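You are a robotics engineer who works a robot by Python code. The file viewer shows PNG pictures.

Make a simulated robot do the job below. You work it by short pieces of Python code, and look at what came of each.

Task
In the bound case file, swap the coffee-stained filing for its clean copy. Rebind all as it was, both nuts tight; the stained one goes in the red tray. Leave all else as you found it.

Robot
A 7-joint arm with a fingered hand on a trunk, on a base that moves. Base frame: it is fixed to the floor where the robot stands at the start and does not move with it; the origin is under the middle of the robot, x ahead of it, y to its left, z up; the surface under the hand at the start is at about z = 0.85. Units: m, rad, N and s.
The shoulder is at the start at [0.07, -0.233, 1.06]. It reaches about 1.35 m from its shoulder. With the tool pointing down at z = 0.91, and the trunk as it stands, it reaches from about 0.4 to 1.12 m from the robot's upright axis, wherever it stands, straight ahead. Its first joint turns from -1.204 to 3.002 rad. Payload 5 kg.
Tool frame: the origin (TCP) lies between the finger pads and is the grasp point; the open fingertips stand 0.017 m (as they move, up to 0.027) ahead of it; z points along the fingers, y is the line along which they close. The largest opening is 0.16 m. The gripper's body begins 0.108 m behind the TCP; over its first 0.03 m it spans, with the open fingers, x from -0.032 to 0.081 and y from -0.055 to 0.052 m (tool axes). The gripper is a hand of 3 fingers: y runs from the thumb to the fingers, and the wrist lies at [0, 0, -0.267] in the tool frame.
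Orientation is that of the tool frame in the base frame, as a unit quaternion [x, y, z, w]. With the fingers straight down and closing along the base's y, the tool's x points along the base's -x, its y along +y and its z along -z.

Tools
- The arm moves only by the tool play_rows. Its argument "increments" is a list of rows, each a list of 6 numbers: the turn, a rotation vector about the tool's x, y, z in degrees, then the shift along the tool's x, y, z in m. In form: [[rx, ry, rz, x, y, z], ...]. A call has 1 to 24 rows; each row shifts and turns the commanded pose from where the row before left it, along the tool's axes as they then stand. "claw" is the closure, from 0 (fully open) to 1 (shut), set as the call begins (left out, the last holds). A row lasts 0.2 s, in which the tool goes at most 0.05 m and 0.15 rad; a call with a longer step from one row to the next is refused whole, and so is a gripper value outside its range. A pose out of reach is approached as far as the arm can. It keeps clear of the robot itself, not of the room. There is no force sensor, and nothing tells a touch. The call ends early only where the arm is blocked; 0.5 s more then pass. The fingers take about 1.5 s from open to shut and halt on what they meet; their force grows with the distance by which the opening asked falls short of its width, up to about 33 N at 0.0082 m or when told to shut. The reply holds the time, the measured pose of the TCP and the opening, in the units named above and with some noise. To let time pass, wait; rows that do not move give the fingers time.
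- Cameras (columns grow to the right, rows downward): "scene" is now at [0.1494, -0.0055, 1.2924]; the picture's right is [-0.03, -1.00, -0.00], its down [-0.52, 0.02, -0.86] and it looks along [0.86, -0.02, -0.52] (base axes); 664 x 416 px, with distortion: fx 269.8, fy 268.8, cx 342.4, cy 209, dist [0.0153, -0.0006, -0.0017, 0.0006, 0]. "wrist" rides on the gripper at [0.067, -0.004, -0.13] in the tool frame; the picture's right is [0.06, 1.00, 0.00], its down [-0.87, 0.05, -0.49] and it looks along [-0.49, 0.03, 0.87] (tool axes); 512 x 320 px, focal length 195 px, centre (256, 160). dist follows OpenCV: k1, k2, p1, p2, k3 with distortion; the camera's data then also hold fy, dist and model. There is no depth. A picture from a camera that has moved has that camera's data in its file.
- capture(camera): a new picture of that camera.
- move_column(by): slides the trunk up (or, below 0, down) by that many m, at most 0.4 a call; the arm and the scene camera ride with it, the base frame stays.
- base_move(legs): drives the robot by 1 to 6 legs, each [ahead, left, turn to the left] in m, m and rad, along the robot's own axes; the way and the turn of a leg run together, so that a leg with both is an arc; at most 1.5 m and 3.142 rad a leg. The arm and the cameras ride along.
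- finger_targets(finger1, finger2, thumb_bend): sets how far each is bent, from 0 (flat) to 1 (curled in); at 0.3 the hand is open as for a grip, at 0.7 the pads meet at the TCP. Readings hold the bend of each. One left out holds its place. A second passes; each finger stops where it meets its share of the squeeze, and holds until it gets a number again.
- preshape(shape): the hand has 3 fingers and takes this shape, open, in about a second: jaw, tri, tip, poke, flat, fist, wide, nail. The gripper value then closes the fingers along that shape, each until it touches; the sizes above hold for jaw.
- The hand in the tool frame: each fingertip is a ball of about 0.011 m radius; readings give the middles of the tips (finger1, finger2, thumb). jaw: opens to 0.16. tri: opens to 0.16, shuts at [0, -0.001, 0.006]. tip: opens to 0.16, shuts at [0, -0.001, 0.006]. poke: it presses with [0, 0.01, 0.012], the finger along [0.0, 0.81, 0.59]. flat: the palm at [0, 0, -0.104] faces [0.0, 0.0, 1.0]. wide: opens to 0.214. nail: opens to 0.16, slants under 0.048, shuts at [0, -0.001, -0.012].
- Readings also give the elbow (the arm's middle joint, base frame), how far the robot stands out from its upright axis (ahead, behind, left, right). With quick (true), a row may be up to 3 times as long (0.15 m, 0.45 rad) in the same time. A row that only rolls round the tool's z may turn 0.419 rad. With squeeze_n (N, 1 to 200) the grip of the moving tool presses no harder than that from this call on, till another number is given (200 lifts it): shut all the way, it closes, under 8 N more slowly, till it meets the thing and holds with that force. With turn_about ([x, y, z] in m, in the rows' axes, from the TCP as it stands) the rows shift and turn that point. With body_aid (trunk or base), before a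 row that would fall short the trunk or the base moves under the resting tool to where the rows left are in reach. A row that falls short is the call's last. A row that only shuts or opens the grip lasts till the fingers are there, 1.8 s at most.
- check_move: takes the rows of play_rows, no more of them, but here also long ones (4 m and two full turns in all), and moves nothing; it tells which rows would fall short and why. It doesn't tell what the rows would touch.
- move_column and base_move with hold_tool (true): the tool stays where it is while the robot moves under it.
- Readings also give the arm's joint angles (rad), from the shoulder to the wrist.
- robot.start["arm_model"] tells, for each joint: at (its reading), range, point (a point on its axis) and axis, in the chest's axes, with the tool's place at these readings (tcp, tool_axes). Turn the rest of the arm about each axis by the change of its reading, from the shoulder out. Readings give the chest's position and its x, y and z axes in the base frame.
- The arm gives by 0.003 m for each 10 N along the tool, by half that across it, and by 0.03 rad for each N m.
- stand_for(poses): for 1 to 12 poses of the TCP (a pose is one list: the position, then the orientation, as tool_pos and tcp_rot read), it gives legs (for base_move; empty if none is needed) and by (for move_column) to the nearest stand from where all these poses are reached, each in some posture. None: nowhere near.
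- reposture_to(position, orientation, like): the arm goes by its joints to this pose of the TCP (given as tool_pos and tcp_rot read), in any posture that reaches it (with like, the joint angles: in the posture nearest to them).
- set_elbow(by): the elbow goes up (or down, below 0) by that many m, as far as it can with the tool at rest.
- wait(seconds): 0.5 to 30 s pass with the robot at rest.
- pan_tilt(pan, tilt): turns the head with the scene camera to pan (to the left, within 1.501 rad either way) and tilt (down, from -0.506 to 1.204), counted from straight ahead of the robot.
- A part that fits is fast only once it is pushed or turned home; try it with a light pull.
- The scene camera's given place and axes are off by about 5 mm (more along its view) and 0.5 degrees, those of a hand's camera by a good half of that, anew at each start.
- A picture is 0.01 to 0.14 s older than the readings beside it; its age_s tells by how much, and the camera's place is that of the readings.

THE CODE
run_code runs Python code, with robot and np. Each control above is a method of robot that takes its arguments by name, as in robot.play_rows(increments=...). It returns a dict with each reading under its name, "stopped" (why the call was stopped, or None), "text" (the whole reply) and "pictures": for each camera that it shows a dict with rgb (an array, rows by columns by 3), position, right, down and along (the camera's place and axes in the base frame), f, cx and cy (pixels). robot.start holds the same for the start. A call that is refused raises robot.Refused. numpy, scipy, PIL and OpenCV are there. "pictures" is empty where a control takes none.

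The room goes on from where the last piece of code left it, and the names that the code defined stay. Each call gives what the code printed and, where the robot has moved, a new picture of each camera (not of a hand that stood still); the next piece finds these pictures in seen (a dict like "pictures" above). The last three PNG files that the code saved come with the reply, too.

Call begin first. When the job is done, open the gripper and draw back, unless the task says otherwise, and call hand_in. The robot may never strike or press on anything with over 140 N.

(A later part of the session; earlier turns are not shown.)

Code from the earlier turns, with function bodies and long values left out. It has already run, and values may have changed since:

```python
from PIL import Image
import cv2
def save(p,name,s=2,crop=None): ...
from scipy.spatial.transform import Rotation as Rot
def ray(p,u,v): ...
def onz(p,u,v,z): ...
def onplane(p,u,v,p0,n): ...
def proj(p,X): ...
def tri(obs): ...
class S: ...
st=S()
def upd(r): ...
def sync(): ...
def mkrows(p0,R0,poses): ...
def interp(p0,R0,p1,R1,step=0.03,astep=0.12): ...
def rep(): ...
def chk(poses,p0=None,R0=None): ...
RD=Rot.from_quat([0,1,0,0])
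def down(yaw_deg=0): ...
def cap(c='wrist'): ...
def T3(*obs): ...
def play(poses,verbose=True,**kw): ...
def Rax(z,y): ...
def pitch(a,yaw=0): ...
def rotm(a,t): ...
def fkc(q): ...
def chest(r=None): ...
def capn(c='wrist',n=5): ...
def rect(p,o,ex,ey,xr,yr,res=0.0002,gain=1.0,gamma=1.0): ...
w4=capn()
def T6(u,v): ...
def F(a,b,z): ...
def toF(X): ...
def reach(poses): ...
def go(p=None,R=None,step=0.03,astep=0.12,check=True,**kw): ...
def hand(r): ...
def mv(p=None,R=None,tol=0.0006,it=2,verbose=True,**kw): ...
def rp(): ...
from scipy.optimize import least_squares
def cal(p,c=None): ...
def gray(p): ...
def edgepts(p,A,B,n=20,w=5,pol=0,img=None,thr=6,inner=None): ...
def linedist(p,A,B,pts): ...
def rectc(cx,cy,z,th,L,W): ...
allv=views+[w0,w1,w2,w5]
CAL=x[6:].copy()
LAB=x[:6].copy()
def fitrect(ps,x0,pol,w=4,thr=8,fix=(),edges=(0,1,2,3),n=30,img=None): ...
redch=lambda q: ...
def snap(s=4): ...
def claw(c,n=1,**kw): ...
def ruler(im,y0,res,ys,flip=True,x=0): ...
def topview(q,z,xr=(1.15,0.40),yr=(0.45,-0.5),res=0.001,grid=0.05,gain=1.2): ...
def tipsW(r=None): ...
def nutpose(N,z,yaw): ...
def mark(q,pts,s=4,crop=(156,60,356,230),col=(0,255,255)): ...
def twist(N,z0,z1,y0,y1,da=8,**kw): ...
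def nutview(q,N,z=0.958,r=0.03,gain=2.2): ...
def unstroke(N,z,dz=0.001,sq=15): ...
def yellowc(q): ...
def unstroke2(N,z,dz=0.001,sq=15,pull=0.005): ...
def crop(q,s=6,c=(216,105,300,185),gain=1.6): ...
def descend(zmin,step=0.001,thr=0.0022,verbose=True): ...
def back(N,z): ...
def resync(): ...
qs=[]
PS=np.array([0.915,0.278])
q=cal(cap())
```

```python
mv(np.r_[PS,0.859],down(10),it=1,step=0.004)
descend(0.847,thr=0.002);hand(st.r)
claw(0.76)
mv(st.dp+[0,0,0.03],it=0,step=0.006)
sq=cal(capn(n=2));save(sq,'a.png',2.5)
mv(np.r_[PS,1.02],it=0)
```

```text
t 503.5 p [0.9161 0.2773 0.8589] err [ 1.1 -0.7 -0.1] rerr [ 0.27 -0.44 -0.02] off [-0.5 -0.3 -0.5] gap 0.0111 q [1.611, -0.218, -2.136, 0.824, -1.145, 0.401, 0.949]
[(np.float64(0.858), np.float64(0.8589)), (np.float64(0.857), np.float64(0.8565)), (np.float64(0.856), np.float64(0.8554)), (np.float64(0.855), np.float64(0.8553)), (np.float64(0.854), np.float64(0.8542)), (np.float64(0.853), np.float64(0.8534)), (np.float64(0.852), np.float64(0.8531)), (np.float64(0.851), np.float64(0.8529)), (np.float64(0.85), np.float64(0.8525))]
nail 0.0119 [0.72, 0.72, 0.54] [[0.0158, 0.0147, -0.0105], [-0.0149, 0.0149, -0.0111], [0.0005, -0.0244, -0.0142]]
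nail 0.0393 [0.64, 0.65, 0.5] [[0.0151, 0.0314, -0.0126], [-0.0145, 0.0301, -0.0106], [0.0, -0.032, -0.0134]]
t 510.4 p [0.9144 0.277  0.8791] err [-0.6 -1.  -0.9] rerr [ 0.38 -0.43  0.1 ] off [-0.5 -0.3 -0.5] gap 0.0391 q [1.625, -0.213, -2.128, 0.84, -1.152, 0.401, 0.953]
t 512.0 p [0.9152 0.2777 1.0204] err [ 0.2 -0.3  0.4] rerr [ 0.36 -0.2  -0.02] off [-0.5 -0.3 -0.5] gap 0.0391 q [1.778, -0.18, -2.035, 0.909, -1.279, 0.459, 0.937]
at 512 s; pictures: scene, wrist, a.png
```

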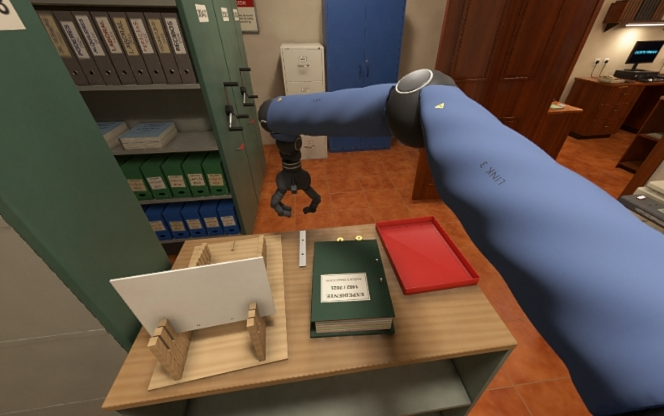

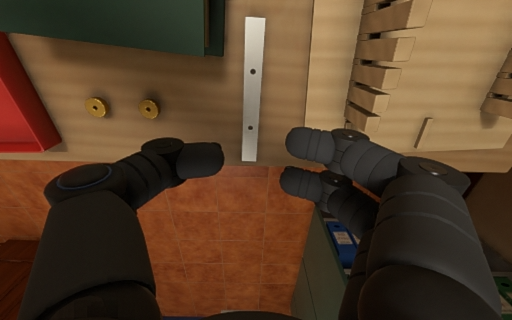

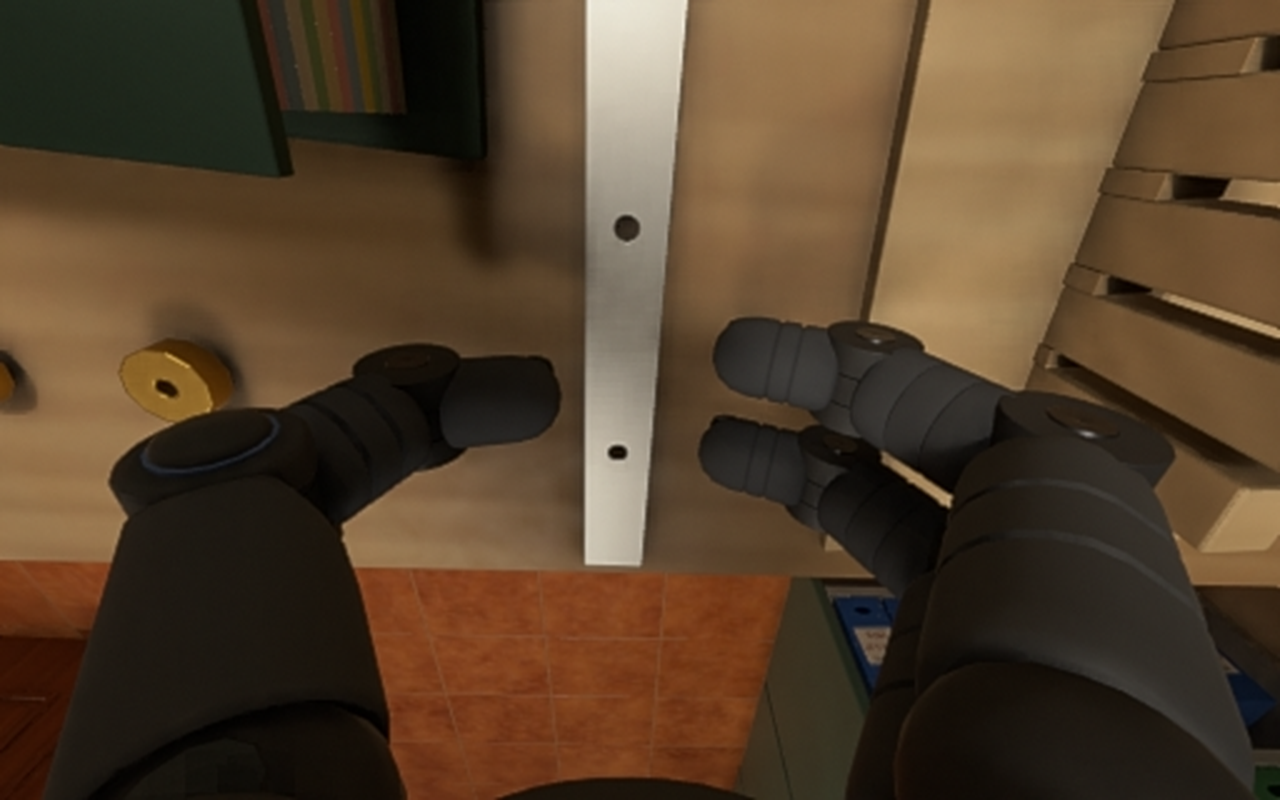

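```python
mv(F(-0.05,0.08,1.05),down(7),it=0)
hand(upd(robot.preshape(shape='wide')))
def roll(a,yaw=0): return Rot.from_euler('z',yaw,degrees=True)*Rot.from_euler('x',a,degrees=True)*RD
v2=[]
for p,R in [(F(-0.05,0.07,0.975),down(7)),(F(-0.07,0.07,1.0),pitch(25,7)),(F(-0.03,0.07,1.0),pitch(-15,7)),(F(-0.05,0.05,1.03),roll(25,7)),(F(-0.06,0.06,0.98),down(97)),(F(-0.05,0.06,1.0),pitch(30,97)),(F(-0.05,0.06,0.975),down(187)),(F(-0.05,0.06,1.01),pitch(-25,187))]:
    ok,t=reach([(p,R)])
    if not ok: print('skip',t[:100]);continue
    mv(p,R,it=0);upd(robot.wait(seconds=1));v2.append(capn(n=2))
while len(v2)<8: v2.append(v2[-1])
Image.fromarray(np.vstack([np.hstack([v['rgb'] for v in v2[i:i+3]]+([v2[-1]['rgb']] if i==6 else [])) for i in(0,3,6)])).save('a.png')
```

```text
t 514.8 p [0.6771 0.0672 1.0511] err [-1.7 -0.3  1.1] rerr [ 0.24 -0.21  0.57] off [-0.5 -0.3 -0.5] gap 0.0391 q [1.925, 0.365, -1.922, 1.948, -1.246, 0.22, 1.431]
wide 0.2111 [0.09, 0.09, 0.0] [[0.0148, 0.1175, -0.0112], [-0.0153, 0.117, -0.0113], [-0.0004, -0.1167, -0.0123]]
t 517.4 p [0.6807 0.0554 0.9746] err [ 0.7 -2.2 -0.4] rerr [ 0.36 -0.21 -0.  ] off [-0.5 -0.3 -0.5] gap 0.2116 q [1.836, 0.368, -1.976, 1.932, -1.194, 0.119, 1.415]
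t 520.2 p [0.6599 0.0546 0.9981] err [-0.3 -0.6 -1.9] rerr [ 0.11 -0.11 -0.05] off [-0.5 -0.3 -0.5] gap 0.2116 q [1.89, 0.37, -2.011, 2.238, -1.197, -0.394, 1.7]
t 522.9 p [0.6976 0.0607 1.0002] err [-2.3  0.8  0.2] rerr [ 0.16 -0.14  0.26] off [-0.5 -0.3 -0.5] gap 0.2116 q [1.887, 0.279, -2.047, 1.707, -1.229, 0.49, 1.253]
t 525.8 p [0.6795 0.0361 1.0279] err [-2.9 -1.6 -2.1] rerr [ 0.14 -0.39  0.08] off [-0.5 -0.3 -0.5] gap 0.2116 q [1.827, 0.681, -1.923, 2.012, -0.901, 0.241, 1.255]
t 530.6 p [0.6694 0.0475 0.9799] err [-1.9  1.1 -0.1] rerr [ 0.15  0.17 -0.11] off [-0.5 -0.3 -0.5] gap 0.2116 q [1.991, 0.316, -2.18, 1.979, -0.988, 0.188, -0.094]
t 533.1 p [0.6818 0.0482 0.9996] err [ 0.6  0.6 -0.4] rerr [-0.02  0.02  0.14] off [-0.5 -0.3 -0.5] gap 0.2116 q [1.88, 0.656, -2.107, 2.004, -0.665, 0.262, -0.309]
t 537.3 p [0.6798 0.0475 0.9731] err [-1.4 -0.1 -1.9] rerr [ 0.12 -0.11  0.57] off [-0.5 -0.3 -0.5] gap 0.2116 q [1.995, 0.298, -2.201, 1.957, -0.97, 0.195, -1.684]
t 539.5 p [0.6803 0.0471 1.0088] err [-0.9 -0.5 -1.2] rerr [0.39 0.02 0.25] off [-0.5 -0.3 -0.5] gap 0.2116 q [2.058, 0.316, -2.206, 2.218, -0.97, -0.332, -1.477]
at 540 s; pictures: scene, wrist, a.png
```

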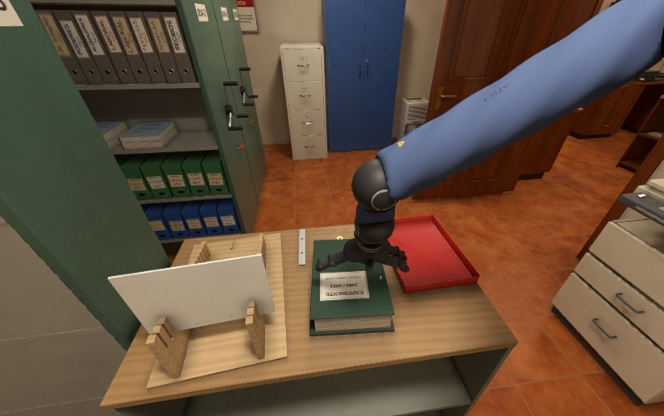

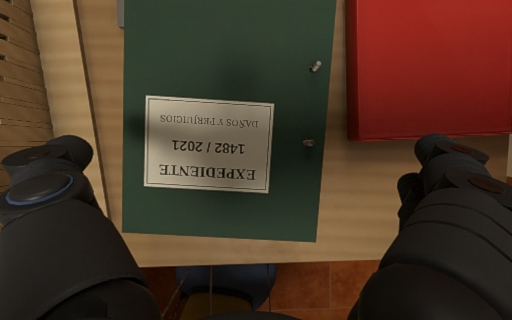

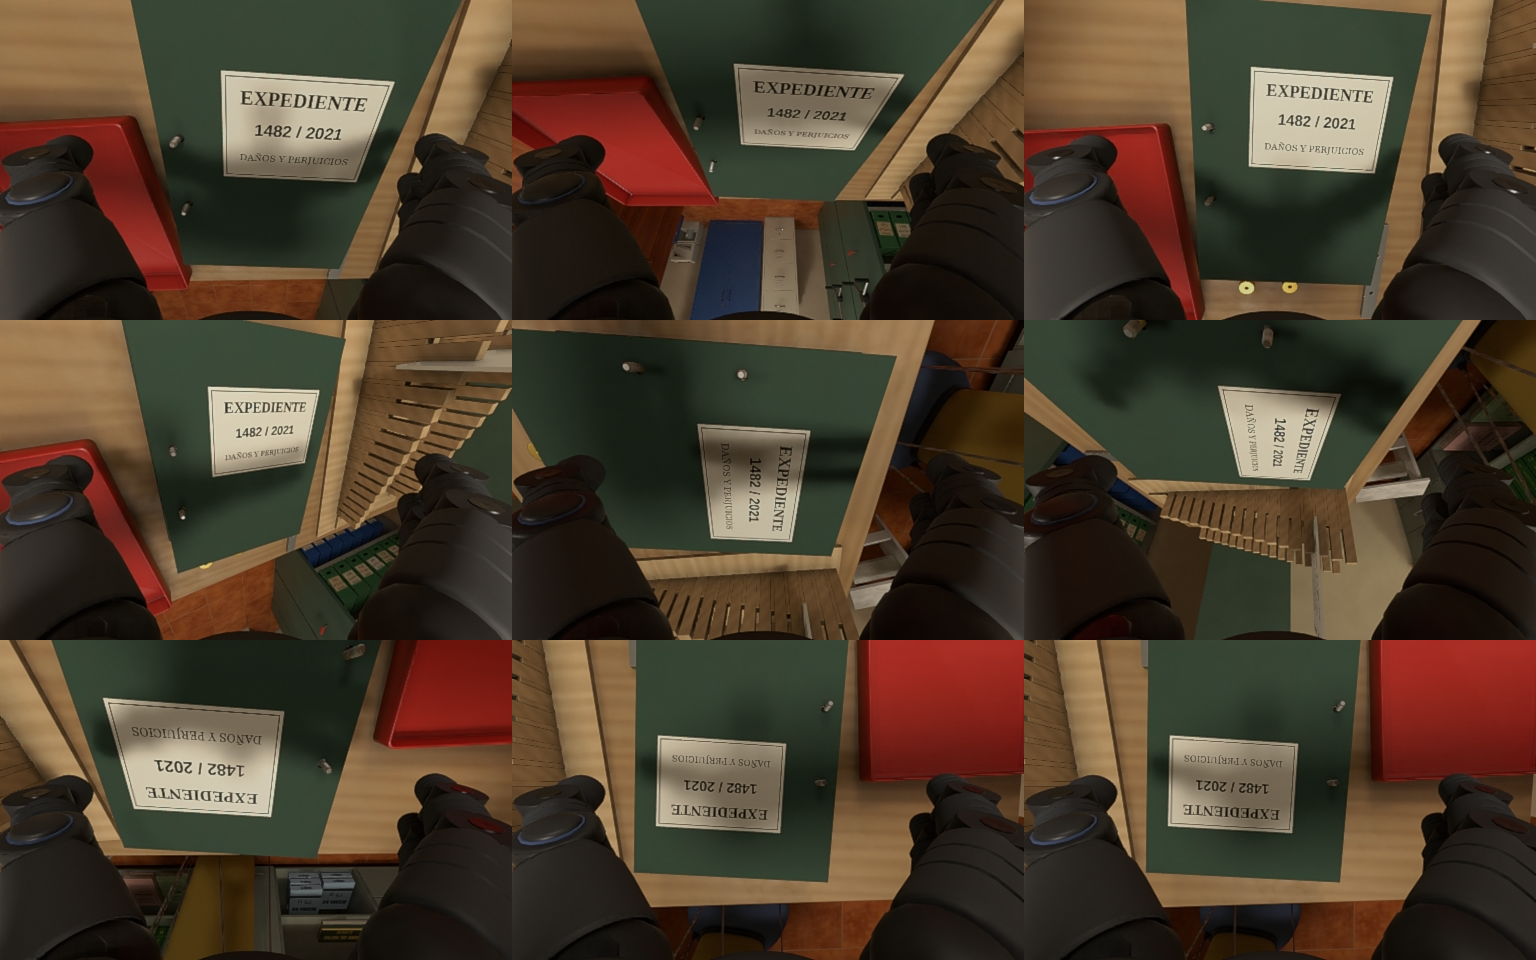

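```python
sets=[allv+[w4],v2]
def calk(v,c):
    q=cal(v,c[:7]);q=dict(q);q['dist']=np.array([c[7],0,0,0,0]);return q
x=np.r_[LAB,LAB[[0,1,3]],CAL,0.0]
def labs(x,k): return x[:6] if k==0 else np.r_[x[6],x[7],x[2],x[8],x[4],x[5]]
for itn in range(3):
    obs=[]
    for k,vs in enumerate(sets):
        L=labs(x,k);cs=rectc(*L)
        for v in vs:
            q=calk(v,x[9:]);obs.append((k,v,[edgepts(q,cs[i],cs[(i+1)%4],pol=1,w=6 if itn==0 else 3,inner=L[:3],thr=15) for i in range(4)]))
    def res(x):
        r=[]
        for k,v,o in obs:
            cs=rectc(*labs(x,k));q=cal(v,x[9:16])
            for i in range(4):
                if len(o[i]): r.append(linedist(q,cs[i],cs[(i+1)%4],o[i]))
        return np.r_[np.concatenate(r),x[9:12]/0.01,x[12:15]/0.01,x[15]/0.002,x[16]/1e-4]
    s=least_squares(res,x,loss='soft_l1',f_scale=0.5,x_scale=0.001);x=s.x
    print(x,np.median(abs(s.fun)),np.std(s.fun))
for k,v,o in obs:
    q=cal(v,x[9:16]);cs=rectc(*labs(x,k));print(k,[round(float(np.median(linedist(q,cs[i],cs[(i+1)%4],o[i]))),2) if len(o[i]) else None for i in range(4)])
```

```text
[ 0.6749  0.0979  0.9344  0.1221  0.1004  0.1406  0.6756  0.0988  0.1219  0.0033 -0.0026  0.0004  0.0021  0.0019  0.0023 -0.      0.    ] 0.2960613629152815 0.60939528634135
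[ 0.6749  0.0979  0.9344  0.1223  0.1004  0.1406  0.6756  0.0988  0.1217  0.0031 -0.0025  0.0003  0.0021  0.0019  0.0023 -0.0002  0.    ] 0.3032074449642396 0.609544764177364
[ 0.6749  0.0979  0.9344  0.1223  0.1004  0.1406  0.6756  0.0988  0.1217  0.0032 -0.0026  0.0003  0.0021  0.0019  0.0023 -0.0002  0.    ] 0.300244806687034 0.6093667489379996
0 [-0.9, -0.35, 0.5, 0.3]
0 [0.9, -0.1, -0.8, 0.3]
0 [-1.1, 0.4, 2.2, -0.2]
0 [-0.1, 0.25, 0.1, 0.1]
0 [0.0, -0.2, -0.45, -0.0]
0 [-0.2, -0.3, -0.1, 0.1]
0 [-0.3, 0.2, -0.0, None]
0 [0.3, 0.1, -0.1, 0.0]
0 [0.2, 0.35, 0.3, 0.1]
0 [0.6, 0.7, -0.15, -0.1]
0 [0.8, 0.05, -0.0, 0.2]
1 [0.45, 0.0, -0.4, 0.1]
1 [-0.2, 0.6, 0.6, -0.5]
1 [-1.2, -0.1, 0.9, -0.05]
1 [1.8, -0.1, -1.5, -0.2]
1 [0.3, -0.0, -0.7, -0.3]
1 [0.9, -0.4, -0.5, 0.5]
1 [-0.5, -1.6, 0.2, 0.85]
1 [-1.2, 0.55, 0.1, -1.15]
at 540 s; pictures: none, as the robot has not moved
```

```python
CAL_old=CAL.copy();CAL=x[9:16].copy();LAB=labs(x,1).copy()
V2=[cal(v) for v in v2]
COV=fitrect(V2,[0.727,0.0867,0.9335,0.1218,0.312,0.225],-1,img=redch,fix=(2,))
mv(F(0,0.09,1.03),down(187),it=0);mv(None,down(97),it=0);mv(None,down(7),it=0)
hand(upd(robot.finger_targets(finger1=0,finger2=0)));hand(upd(robot.wait(seconds=1.5)))
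```

```text
fit [0.7274 0.0871 0.9335 0.122  0.3111 0.2257] deg 6.99 med 0.41 676
t 541.7 p [0.7266 0.0828 1.0289] err [-0.7 -0.6 -1.1] rerr [0.11 0.01 0.34] off [-0.5 -0.3 -0.5] gap 0.2116 q [2.035, 0.248, -2.154, 1.834, -1.016, 0.312, -1.724]
t 544.8 p [0.7269 0.0826 1.0292] err [-0.4 -0.8 -0.8] rerr [ 0.18 -0.31 -0.03] off [-0.5 -0.3 -0.5] gap 0.2116 q [1.916, 0.307, -1.977, 1.815, -1.203, 0.239, -0.206]
t 548.1 p [0.7266 0.0828 1.0291] err [-0.7 -0.6 -0.9] rerr [ 0.47 -0.2   0.11] off [-0.5 -0.3 -0.5] gap 0.2116 q [1.89, 0.316, -1.946, 1.81, -1.23, 0.223, 1.353]
fingers 0.2291 [0.01, 0.0, 0.0] [[0.0151, 0.1253, -0.0151], [-0.0152, 0.1257, -0.0156], [-0.0007, -0.119, -0.0156]]
fingers 0.2307 [0.0, 0.0, 0.0] [[0.0144, 0.1259, -0.0165], [-0.0152, 0.1257, -0.0156], [-0.0007, -0.119, -0.0156]]
at 550 s; pictures: scene, wrist
```

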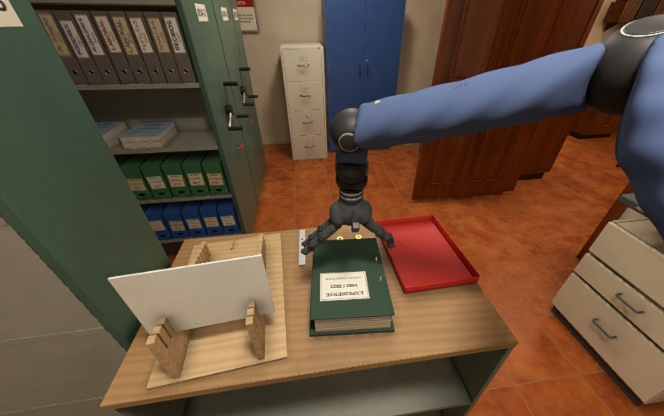

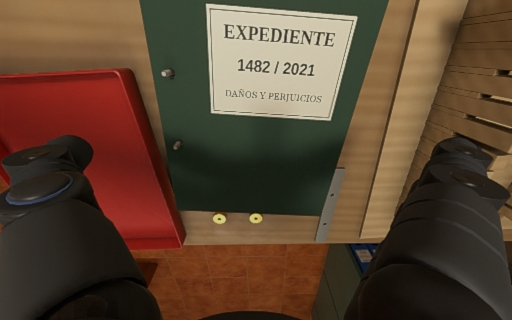

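```python
th=0.122;FY=np.degrees(th);ex=np.array([np.cos(th),np.sin(th),0]);ey=np.array([-np.sin(th),np.cos(th),0])
cc=np.array([COV[0],COV[1],0.])-0.0034*ey
mv(cc+[0,0,0.96],down(FY),it=1);mv(cc+[0,0,0.930],down(FY),it=2,step=0.006)
a=cal(cap());save(a,'a.png',3)
descend(0.916,thr=0.002);hand(st.r);print([toF(t) for t in tipsW()])
b=cal(cap());save(b,'b.png',3)
```

```text
t 552.1 p [0.7257 0.0836 0.9607] err [-2.1 -0.1  0.7] rerr [-0.11 -0.01 -0.11] off [-0.3 -1.   0.8] gap 0.2307 q [1.815, 0.298, -1.99, 1.787, -1.187, 0.15, 1.351]
t 554.0 p [0.7279 0.0836 0.9301] err [ 0.1 -0.1  0.1] rerr [-0.11 -0.01 -0.11] off [ 0.3 -0.2  1.4] gap 0.2307 q [1.777, 0.291, -2.004, 1.768, -1.173, 0.117, 1.34]
[(np.float64(0.929), np.float64(0.9299)), (np.float64(0.928), np.float64(0.9299)), (np.float64(0.927), np.float64(0.9285)), (np.float64(0.926), np.float64(0.9274)), (np.float64(0.925), np.float64(0.926)), (np.float64(0.924), np.float64(0.9261))]
fingers 0.2307 [0.0, 0.0, 0.0] [[0.0144, 0.1259, -0.0165], [-0.0152, 0.1257, -0.0156], [-0.0007, -0.119, -0.0156]]
[array([-0.0147,  0.2163,  0.9424]), array([0.0149, 0.216 , 0.9414]), array([-0.    , -0.0286,  0.9419])]
at 557 s; pictures: scene, wrist, a.png, b.png
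```

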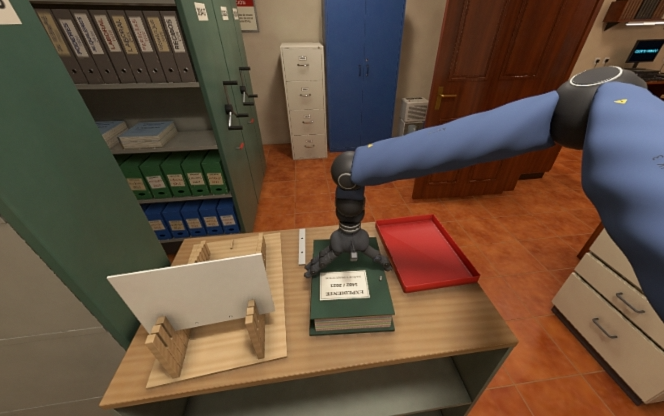

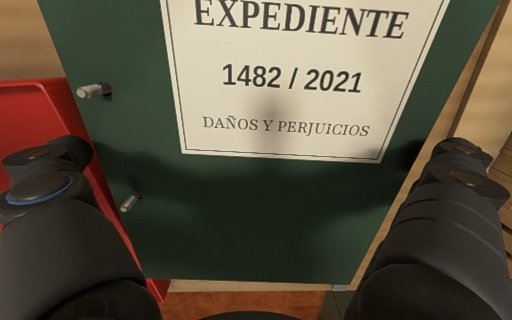

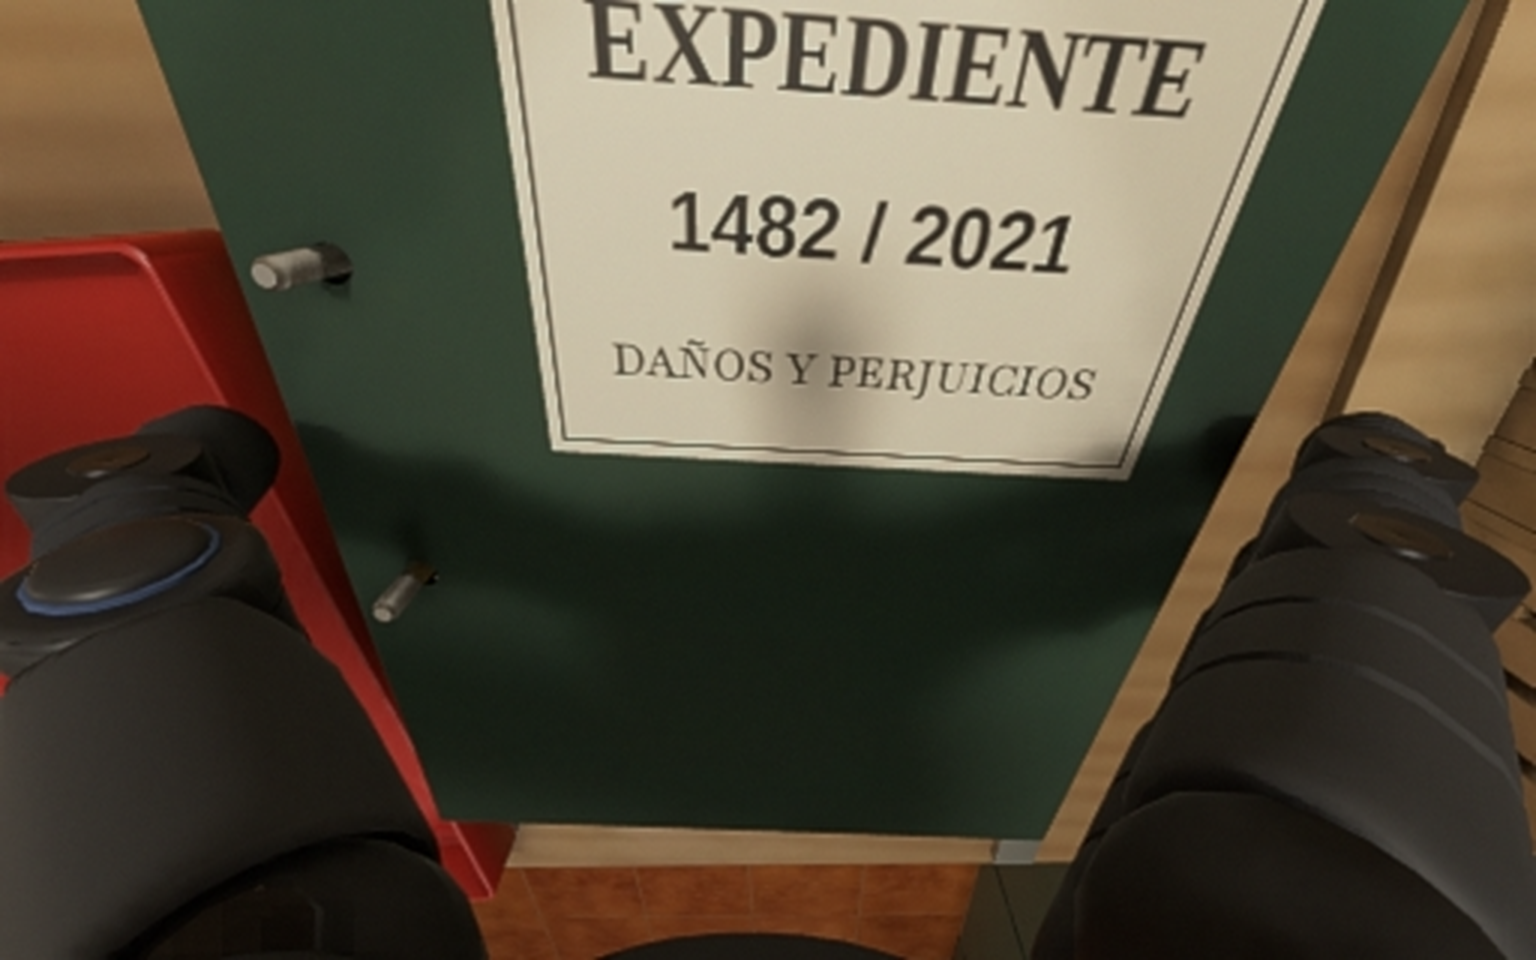

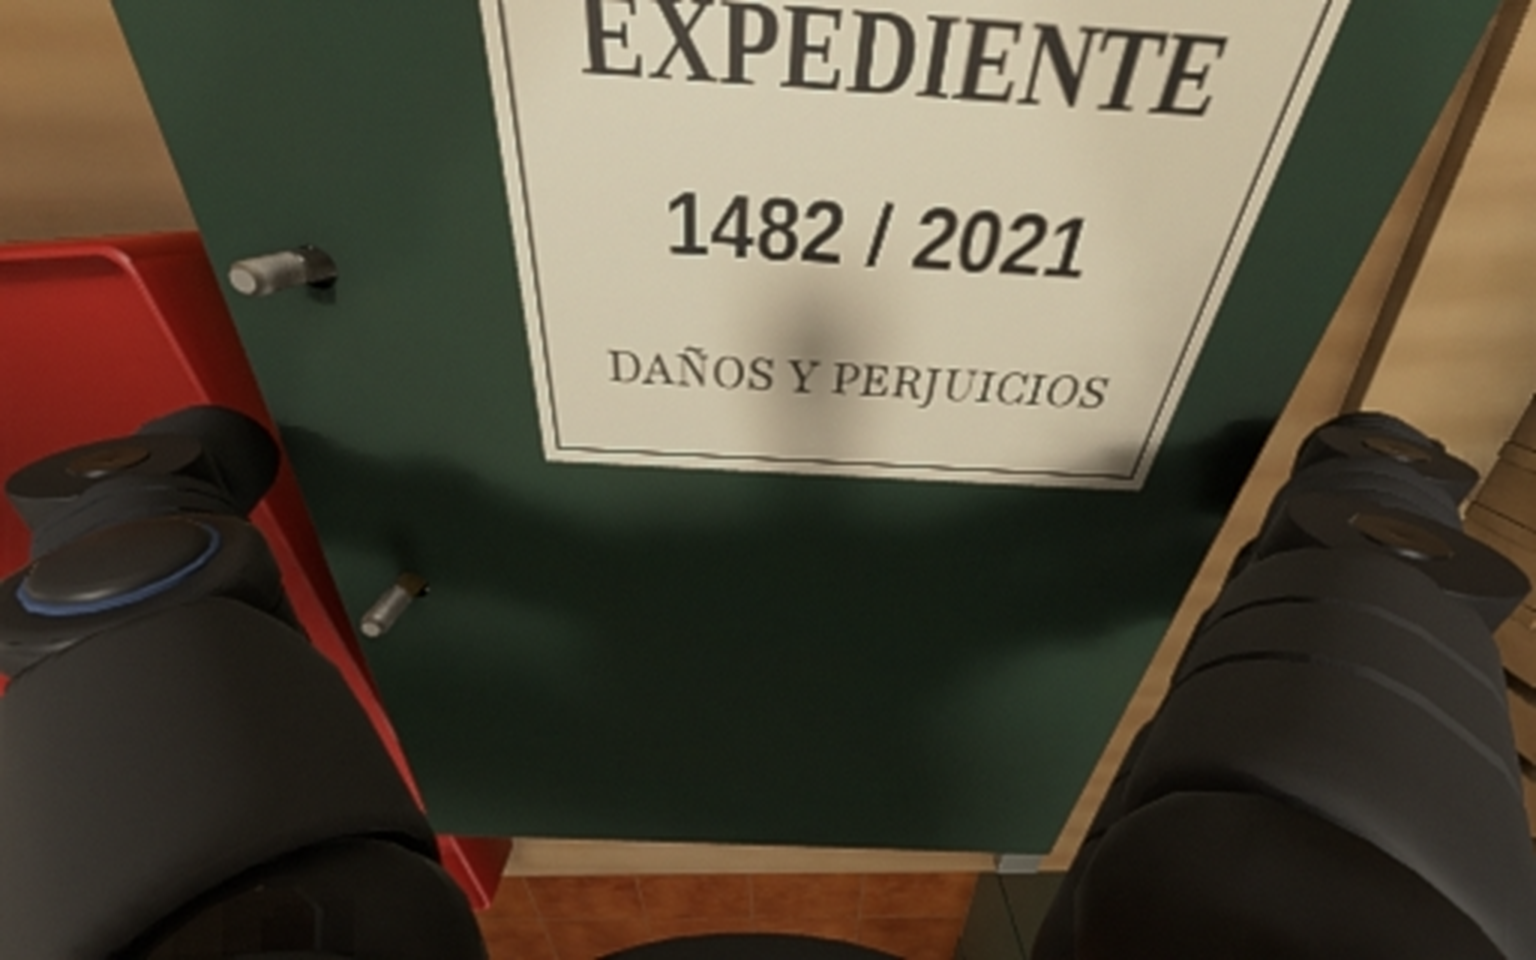

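```python
qs=[]
for z in (0.921,0.918,0.916):
    mv(cc+[0,0,z],down(FY),it=0,step=0.002);hand(st.r);print([toF(t) for t in tipsW()]);qs.append(cal(cap()))
Image.fromarray(np.vstack([crop(q,s=3,c=(0,110,512,220),gain=2) for q in qs])).save('a.png')
```

```text
t 557.8 p [0.728  0.0837 0.9222] err [ 0.2 -0.   1.2] rerr [-0.11 -0.01 -0.11] off [ 0.3 -0.2  1.4] gap 0.2314 q [1.775, 0.284, -2.019, 1.765, -1.157, 0.113, 1.34]
fingers 0.2314 [0.0, 0.0, 0.0] [[0.0144, 0.1259, -0.0165], [-0.0152, 0.1257, -0.0156], [-0.0007, -0.119, -0.0156]]
[array([-0.0132,  0.2162,  0.9385]), array([0.0164, 0.216 , 0.9375]), array([ 0.0015, -0.0287,  0.938 ])]
t 558.5 p [0.7272 0.0837 0.9193] err [-0.6 -0.   1.3] rerr [-0.23 -0.01 -0.22] off [ 0.3 -0.2  1.4] gap 0.232 q [1.773, 0.283, -2.021, 1.763, -1.157, 0.112, 1.34]
fingers 0.232 [0.0, 0.0, 0.0] [[0.0144, 0.1259, -0.0165], [-0.0152, 0.1257, -0.0156], [-0.0005, -0.1207, -0.0159]]
[array([-0.0137,  0.2164,  0.9353]), array([0.0159, 0.216 , 0.9344]), array([ 0.0002, -0.0303,  0.9357])]
t 559.2 p [0.728  0.0835 0.9181] err [ 0.2 -0.2  2.1] rerr [-0.23 -0.01 -0.22] off [ 0.3 -0.2  1.4] gap 0.2323 q [1.772, 0.281, -2.021, 1.761, -1.157, 0.11, 1.34]
fingers 0.2323 [0.0, 0.0, 0.0] [[0.0144, 0.1259, -0.0165], [-0.0147, 0.1264, -0.0169], [-0.0005, -0.1207, -0.0159]]
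[array([-0.0129,  0.2161,  0.9341]), array([0.0162, 0.2165, 0.9345]), array([ 0.001 , -0.0306,  0.9345])]
at 559 s; pictures: scene, wrist, a.png
```

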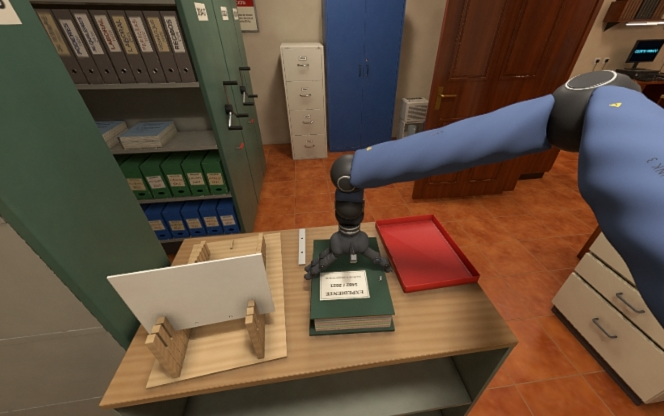

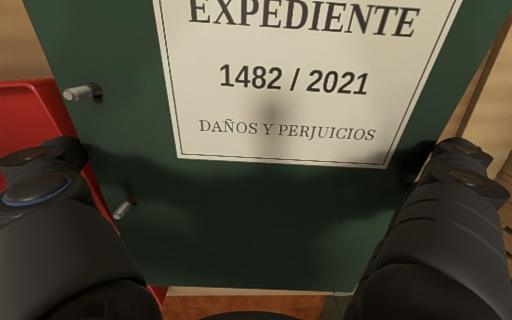

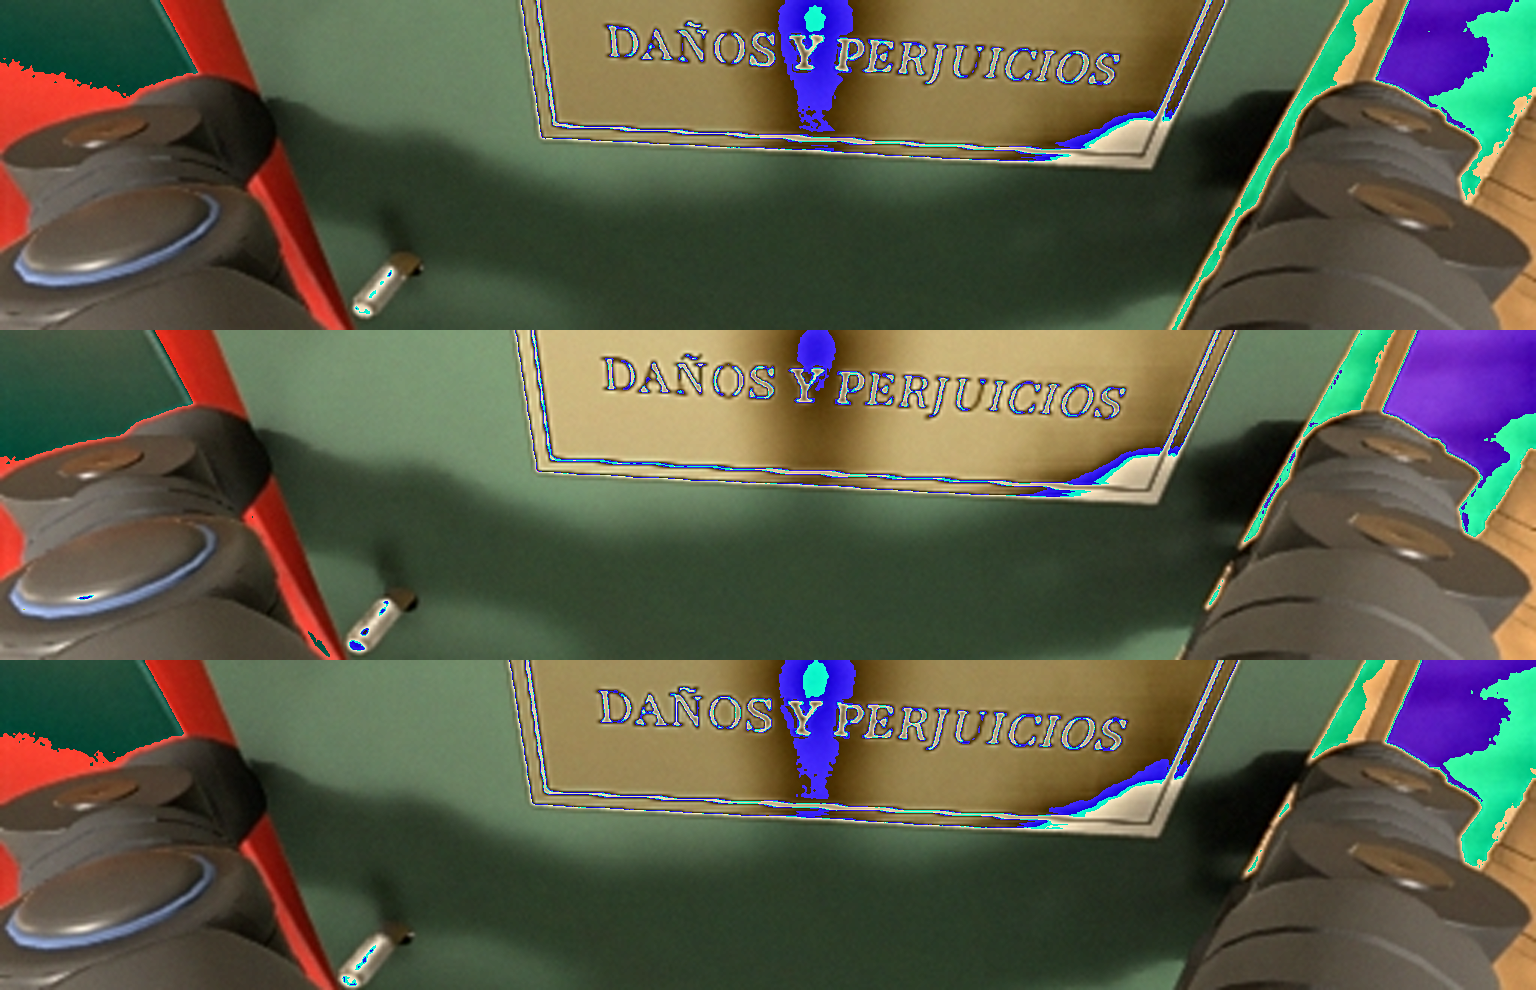

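```python
def crop(q,s=6,c=(216,105,300,185),gain=1.6): return np.clip(cv2.resize(q['rgb'][c[1]:c[3],c[0]:c[2]],None,fx=s,fy=s,interpolation=cv2.INTER_CUBIC).astype(float)*gain,0,255).astype(np.uint8)
upd(robot.play_rows(increments=[[0]*6],squeeze_n=20))
r=upd(robot.finger_targets(finger1=0.3,finger2=0.3,thumb_bend=0.3));hand(r);hand(upd(robot.wait(seconds=1)));rp()
qs=[cal(cap())]
for k in range(2):
    mv(st.dp+[0,0,0.004],it=0,step=0.002);hand(st.r);qs.append(cal(cap()))
Image.fromarray(np.vstack([crop(q,s=3,c=(0,70,512,220),gain=1.6) for q in qs])).save('a.png')
```

```text
fingers 0.2272 [0.04, 0.04, 0.02] [[0.0156, 0.1226, -0.0133], [-0.0151, 0.1217, -0.0131], [-0.0004, -0.1184, -0.0121]]
fingers 0.2272 [0.04, 0.04, 0.04] [[0.0156, 0.1226, -0.0133], [-0.0151, 0.1217, -0.0131], [-0.0004, -0.1184, -0.0121]]
t 562.2 p [0.7265 0.0847 0.923 ] err [-1.3  1.   7. ] rerr [-1.36 -0.31 -0.11] off [ 0.3 -0.2  1.4] gap 0.2272 q [1.777, 0.269, -2.023, 1.756, -1.171, 0.113, 1.346]
t 562.8 p [0.7279 0.0852 0.924 ] err [0.1 1.5 4. ] rerr [-1.36 -0.31 -0.11] off [ 0.3 -0.2  1.4] gap 0.226 q [1.778, 0.271, -2.021, 1.758, -1.173, 0.115, 1.347]
fingers 0.226 [0.04, 0.04, 0.05] [[0.0156, 0.1226, -0.0133], [-0.0151, 0.1217, -0.0131], [0.0007, -0.1181, -0.0104]]
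t 563.7 p [0.7279 0.0845 0.9274] err [0.1 0.8 3.4] rerr [-0.79 -0.28 -0.22] off [ 0.3 -0.2  1.4] gap 0.2233 q [1.782, 0.279, -2.016, 1.765, -1.171, 0.117, 1.344]
fingers 0.2233 [0.05, 0.05, 0.09] [[0.0148, 0.1209, -0.0113], [-0.0153, 0.1204, -0.0124], [-0.0003, -0.1172, -0.0103]]
at 564 s; pictures: scene, wrist, a.png
```

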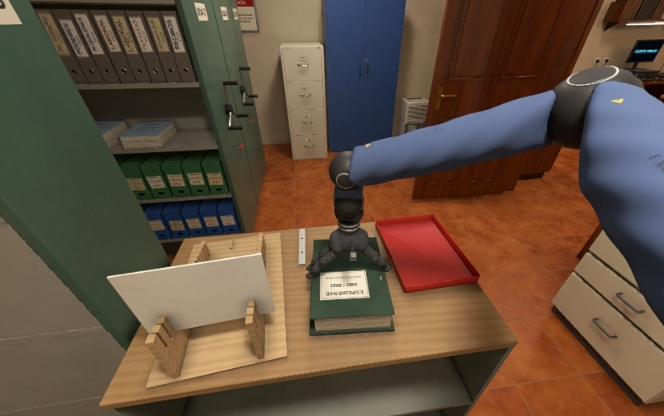

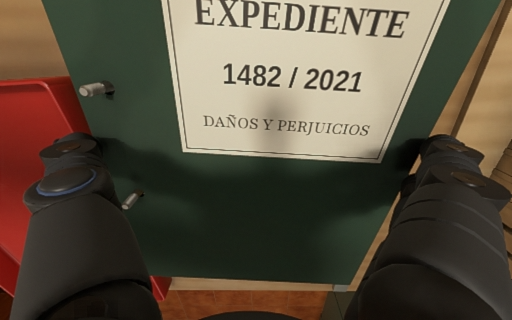

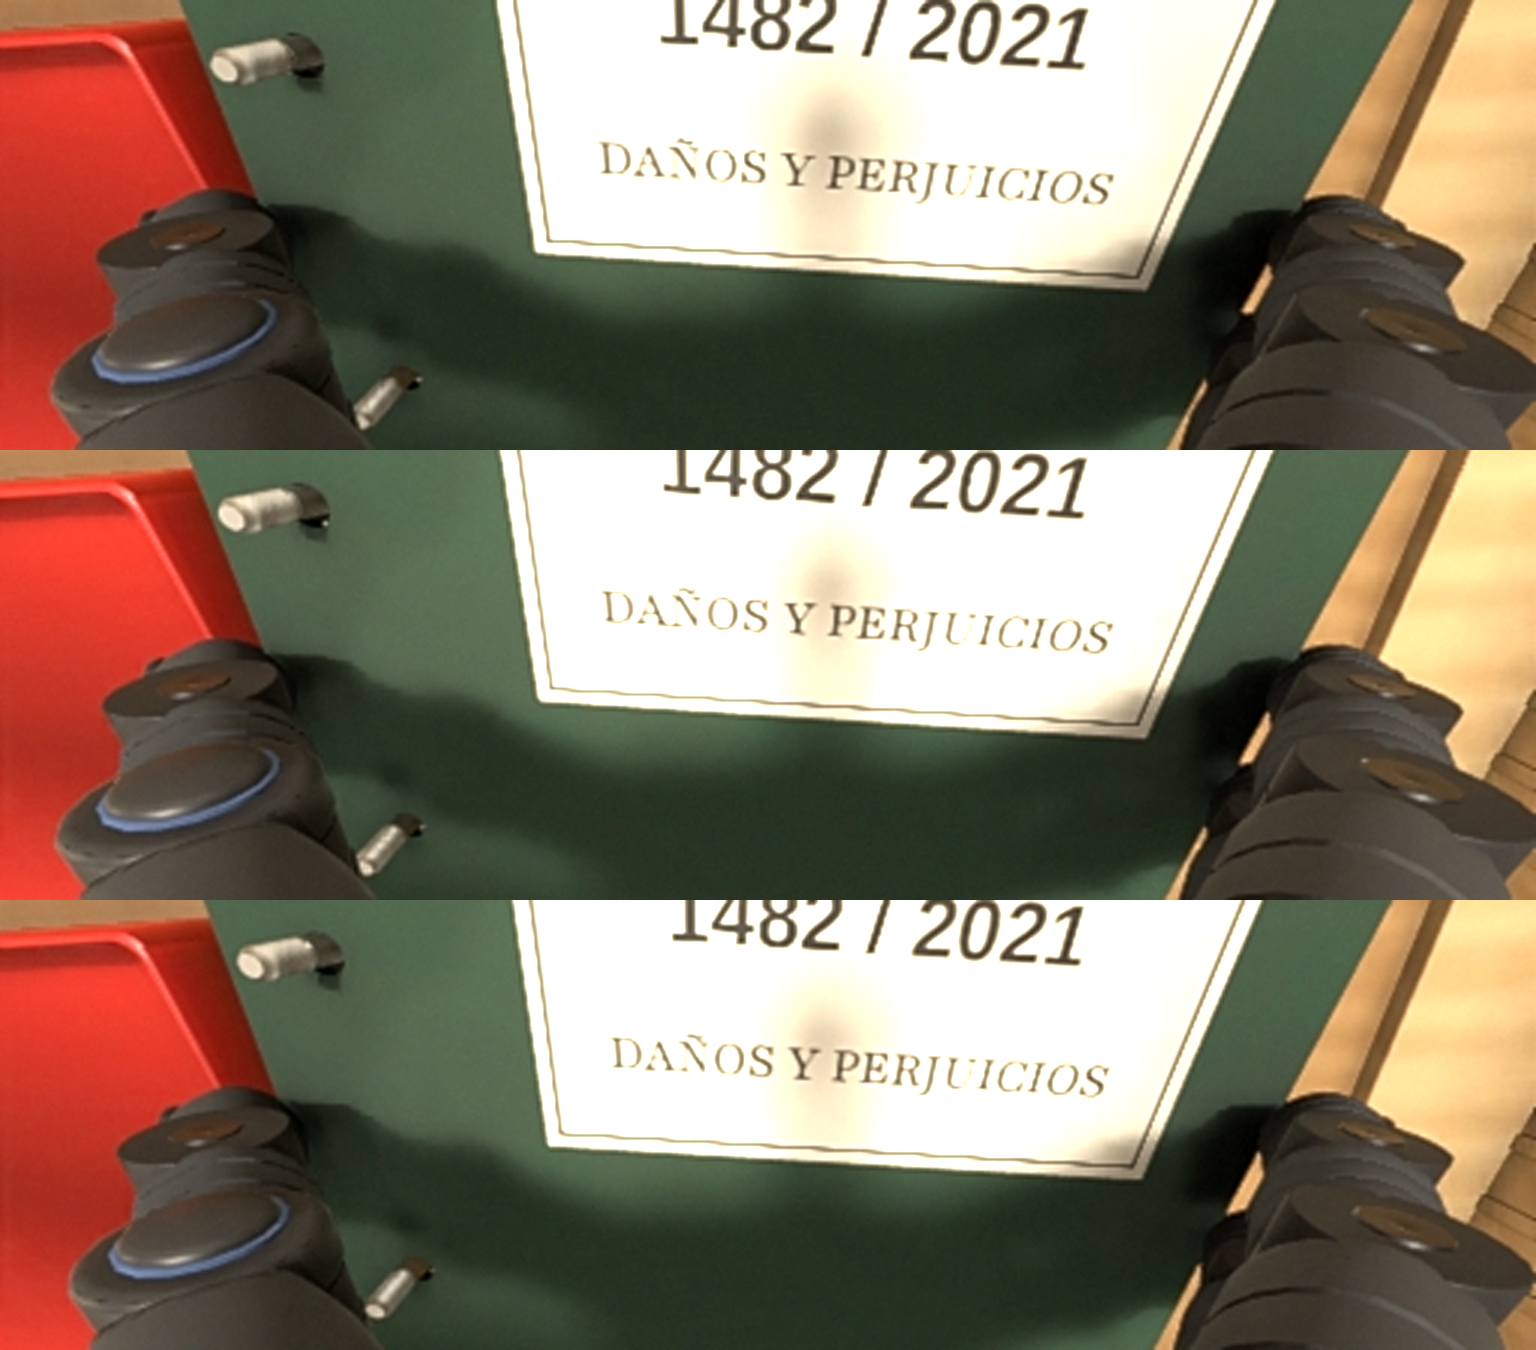

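```python
hand(upd(robot.finger_targets(finger1=0,finger2=0,thumb_bend=0)))
mv(cc+[0,0,1.05],down(FY),it=0)
for p,R in [([0.55,0.07,1.45],pitch(0)),([0.50,0.07,1.40],pitch(0)),([0.52,0.07,1.42],pitch(-15)),([0.48,0.07,1.35],pitch(-15))]:
    print(p,reach([([0.62,0.05,1.25],down(0)),(p,R)])[1].split('\n')[0])
```

```text
fingers 0.2298 [0.0, 0.0, 0.0] [[0.0149, 0.1259, -0.0152], [-0.0153, 0.1255, -0.0169], [0.0003, -0.1181, -0.0123]]
t 566.5 p [0.7267 0.0839 1.0513] err [-1.1  0.2  1.3] rerr [-0.11 -0.01 -0.11] off [ 0.3 -0.2  1.4] gap 0.2259 q [1.934, 0.307, -1.96, 1.808, -1.227, 0.267, 1.361]
[0.55, 0.07, 1.45] every row is in reach
[0.5, 0.07, 1.4] every row is in reach
[0.52, 0.07, 1.42] every row is in reach
[0.48, 0.07, 1.35] every row is in reach
at 567 s; pictures: scene, wrist
```

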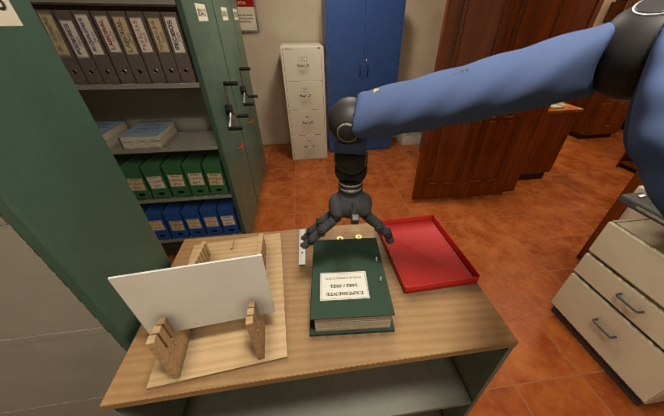

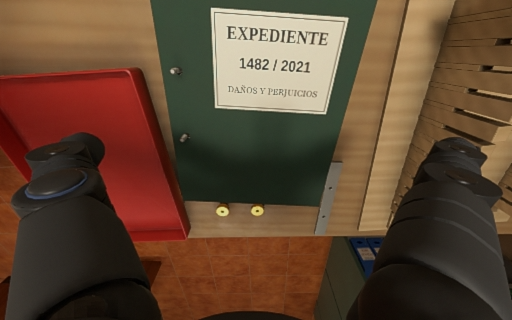

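```python
mv([0.62,0.05,1.25],down(0),it=0);mv([0.48,0.07,1.38],pitch(-15),it=0)
upd(robot.pan_tilt(pan=0.0,tilt=0.45))
def handview(x=0.015,res=0.0003):
    upd(robot.wait(seconds=1.0));hand(st.r)
    p=capn('scene',2);M=st.R.as_matrix()
    im=rect(p,st.p+M[:,0]*x,M[:,1],M[:,2],(0.16,-0.16),(-0.125,0.035),res=res,gain=1.8,gamma=0.7).copy()
    for t in st.r['fingertips']: cv2.circle(im,(int((0.16-t[1])/res),int((t[2]+0.125)/res)),int(0.011/res),(0,255,255),1)
    return im
ims=[handview()]
upd(robot.preshape(shape='wide'));ims.append(handview())
claw(0.05);ims.append(handview())
upd(robot.preshape(shape='wide'));upd(robot.finger_targets(finger1=0.1,finger2=0.1));ims.append(handview())
Image.fromarray(np.vstack(ims[:2])).save('a.png');Image.fromarray(np.vstack(ims[2:])).save('b.png')
```

```text
t 569.3 p [0.6181 0.0504 1.2511] err [-1.9  0.4  1.1] rerr [0.11 0.   0.23] off [ 0.3 -0.2  1.4] gap 0.226 q [2.281, 0.412, -1.897, 2.049, -1.244, 0.557, 1.62]
t 571.9 p [0.4779 0.0704 1.38  ] err [-2.1  0.4  0. ] rerr [-0.21 -0.3   0.14] off [ 0.3 -0.2  1.4] gap 0.226 q [2.499, 0.4, -1.845, 2.073, -1.183, 1.045, 1.73]
fingers 0.226 [0.0, 0.0, 0.0] [[0.0149, 0.1259, -0.0152], [-0.0153, 0.1255, -0.0169], [0.0001, -0.1144, -0.0102]]
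wide 0.2136 [0.08, 0.08, 0.0] [[0.0161, 0.1177, -0.0105], [-0.0154, 0.1181, -0.0117], [0.0, -0.1188, -0.0155]]
wide 0.2038 [0.13, 0.13, 0.0] [[0.0147, 0.1111, -0.0079], [-0.015, 0.1123, -0.0084], [0.0, -0.1135, -0.0098]]
wide 0.2038 [0.13, 0.13, 0.0] [[0.0147, 0.1111, -0.0079], [-0.015, 0.1123, -0.0084], [0.0, -0.1135, -0.0098]]
fingers 0.2196 [0.11, 0.1, 0.0] [[0.0152, 0.1149, -0.0067], [-0.0161, 0.1147, -0.0074], [0.0, -0.1193, -0.0143]]
at 582 s; pictures: scene, wrist, a.png, b.png
```

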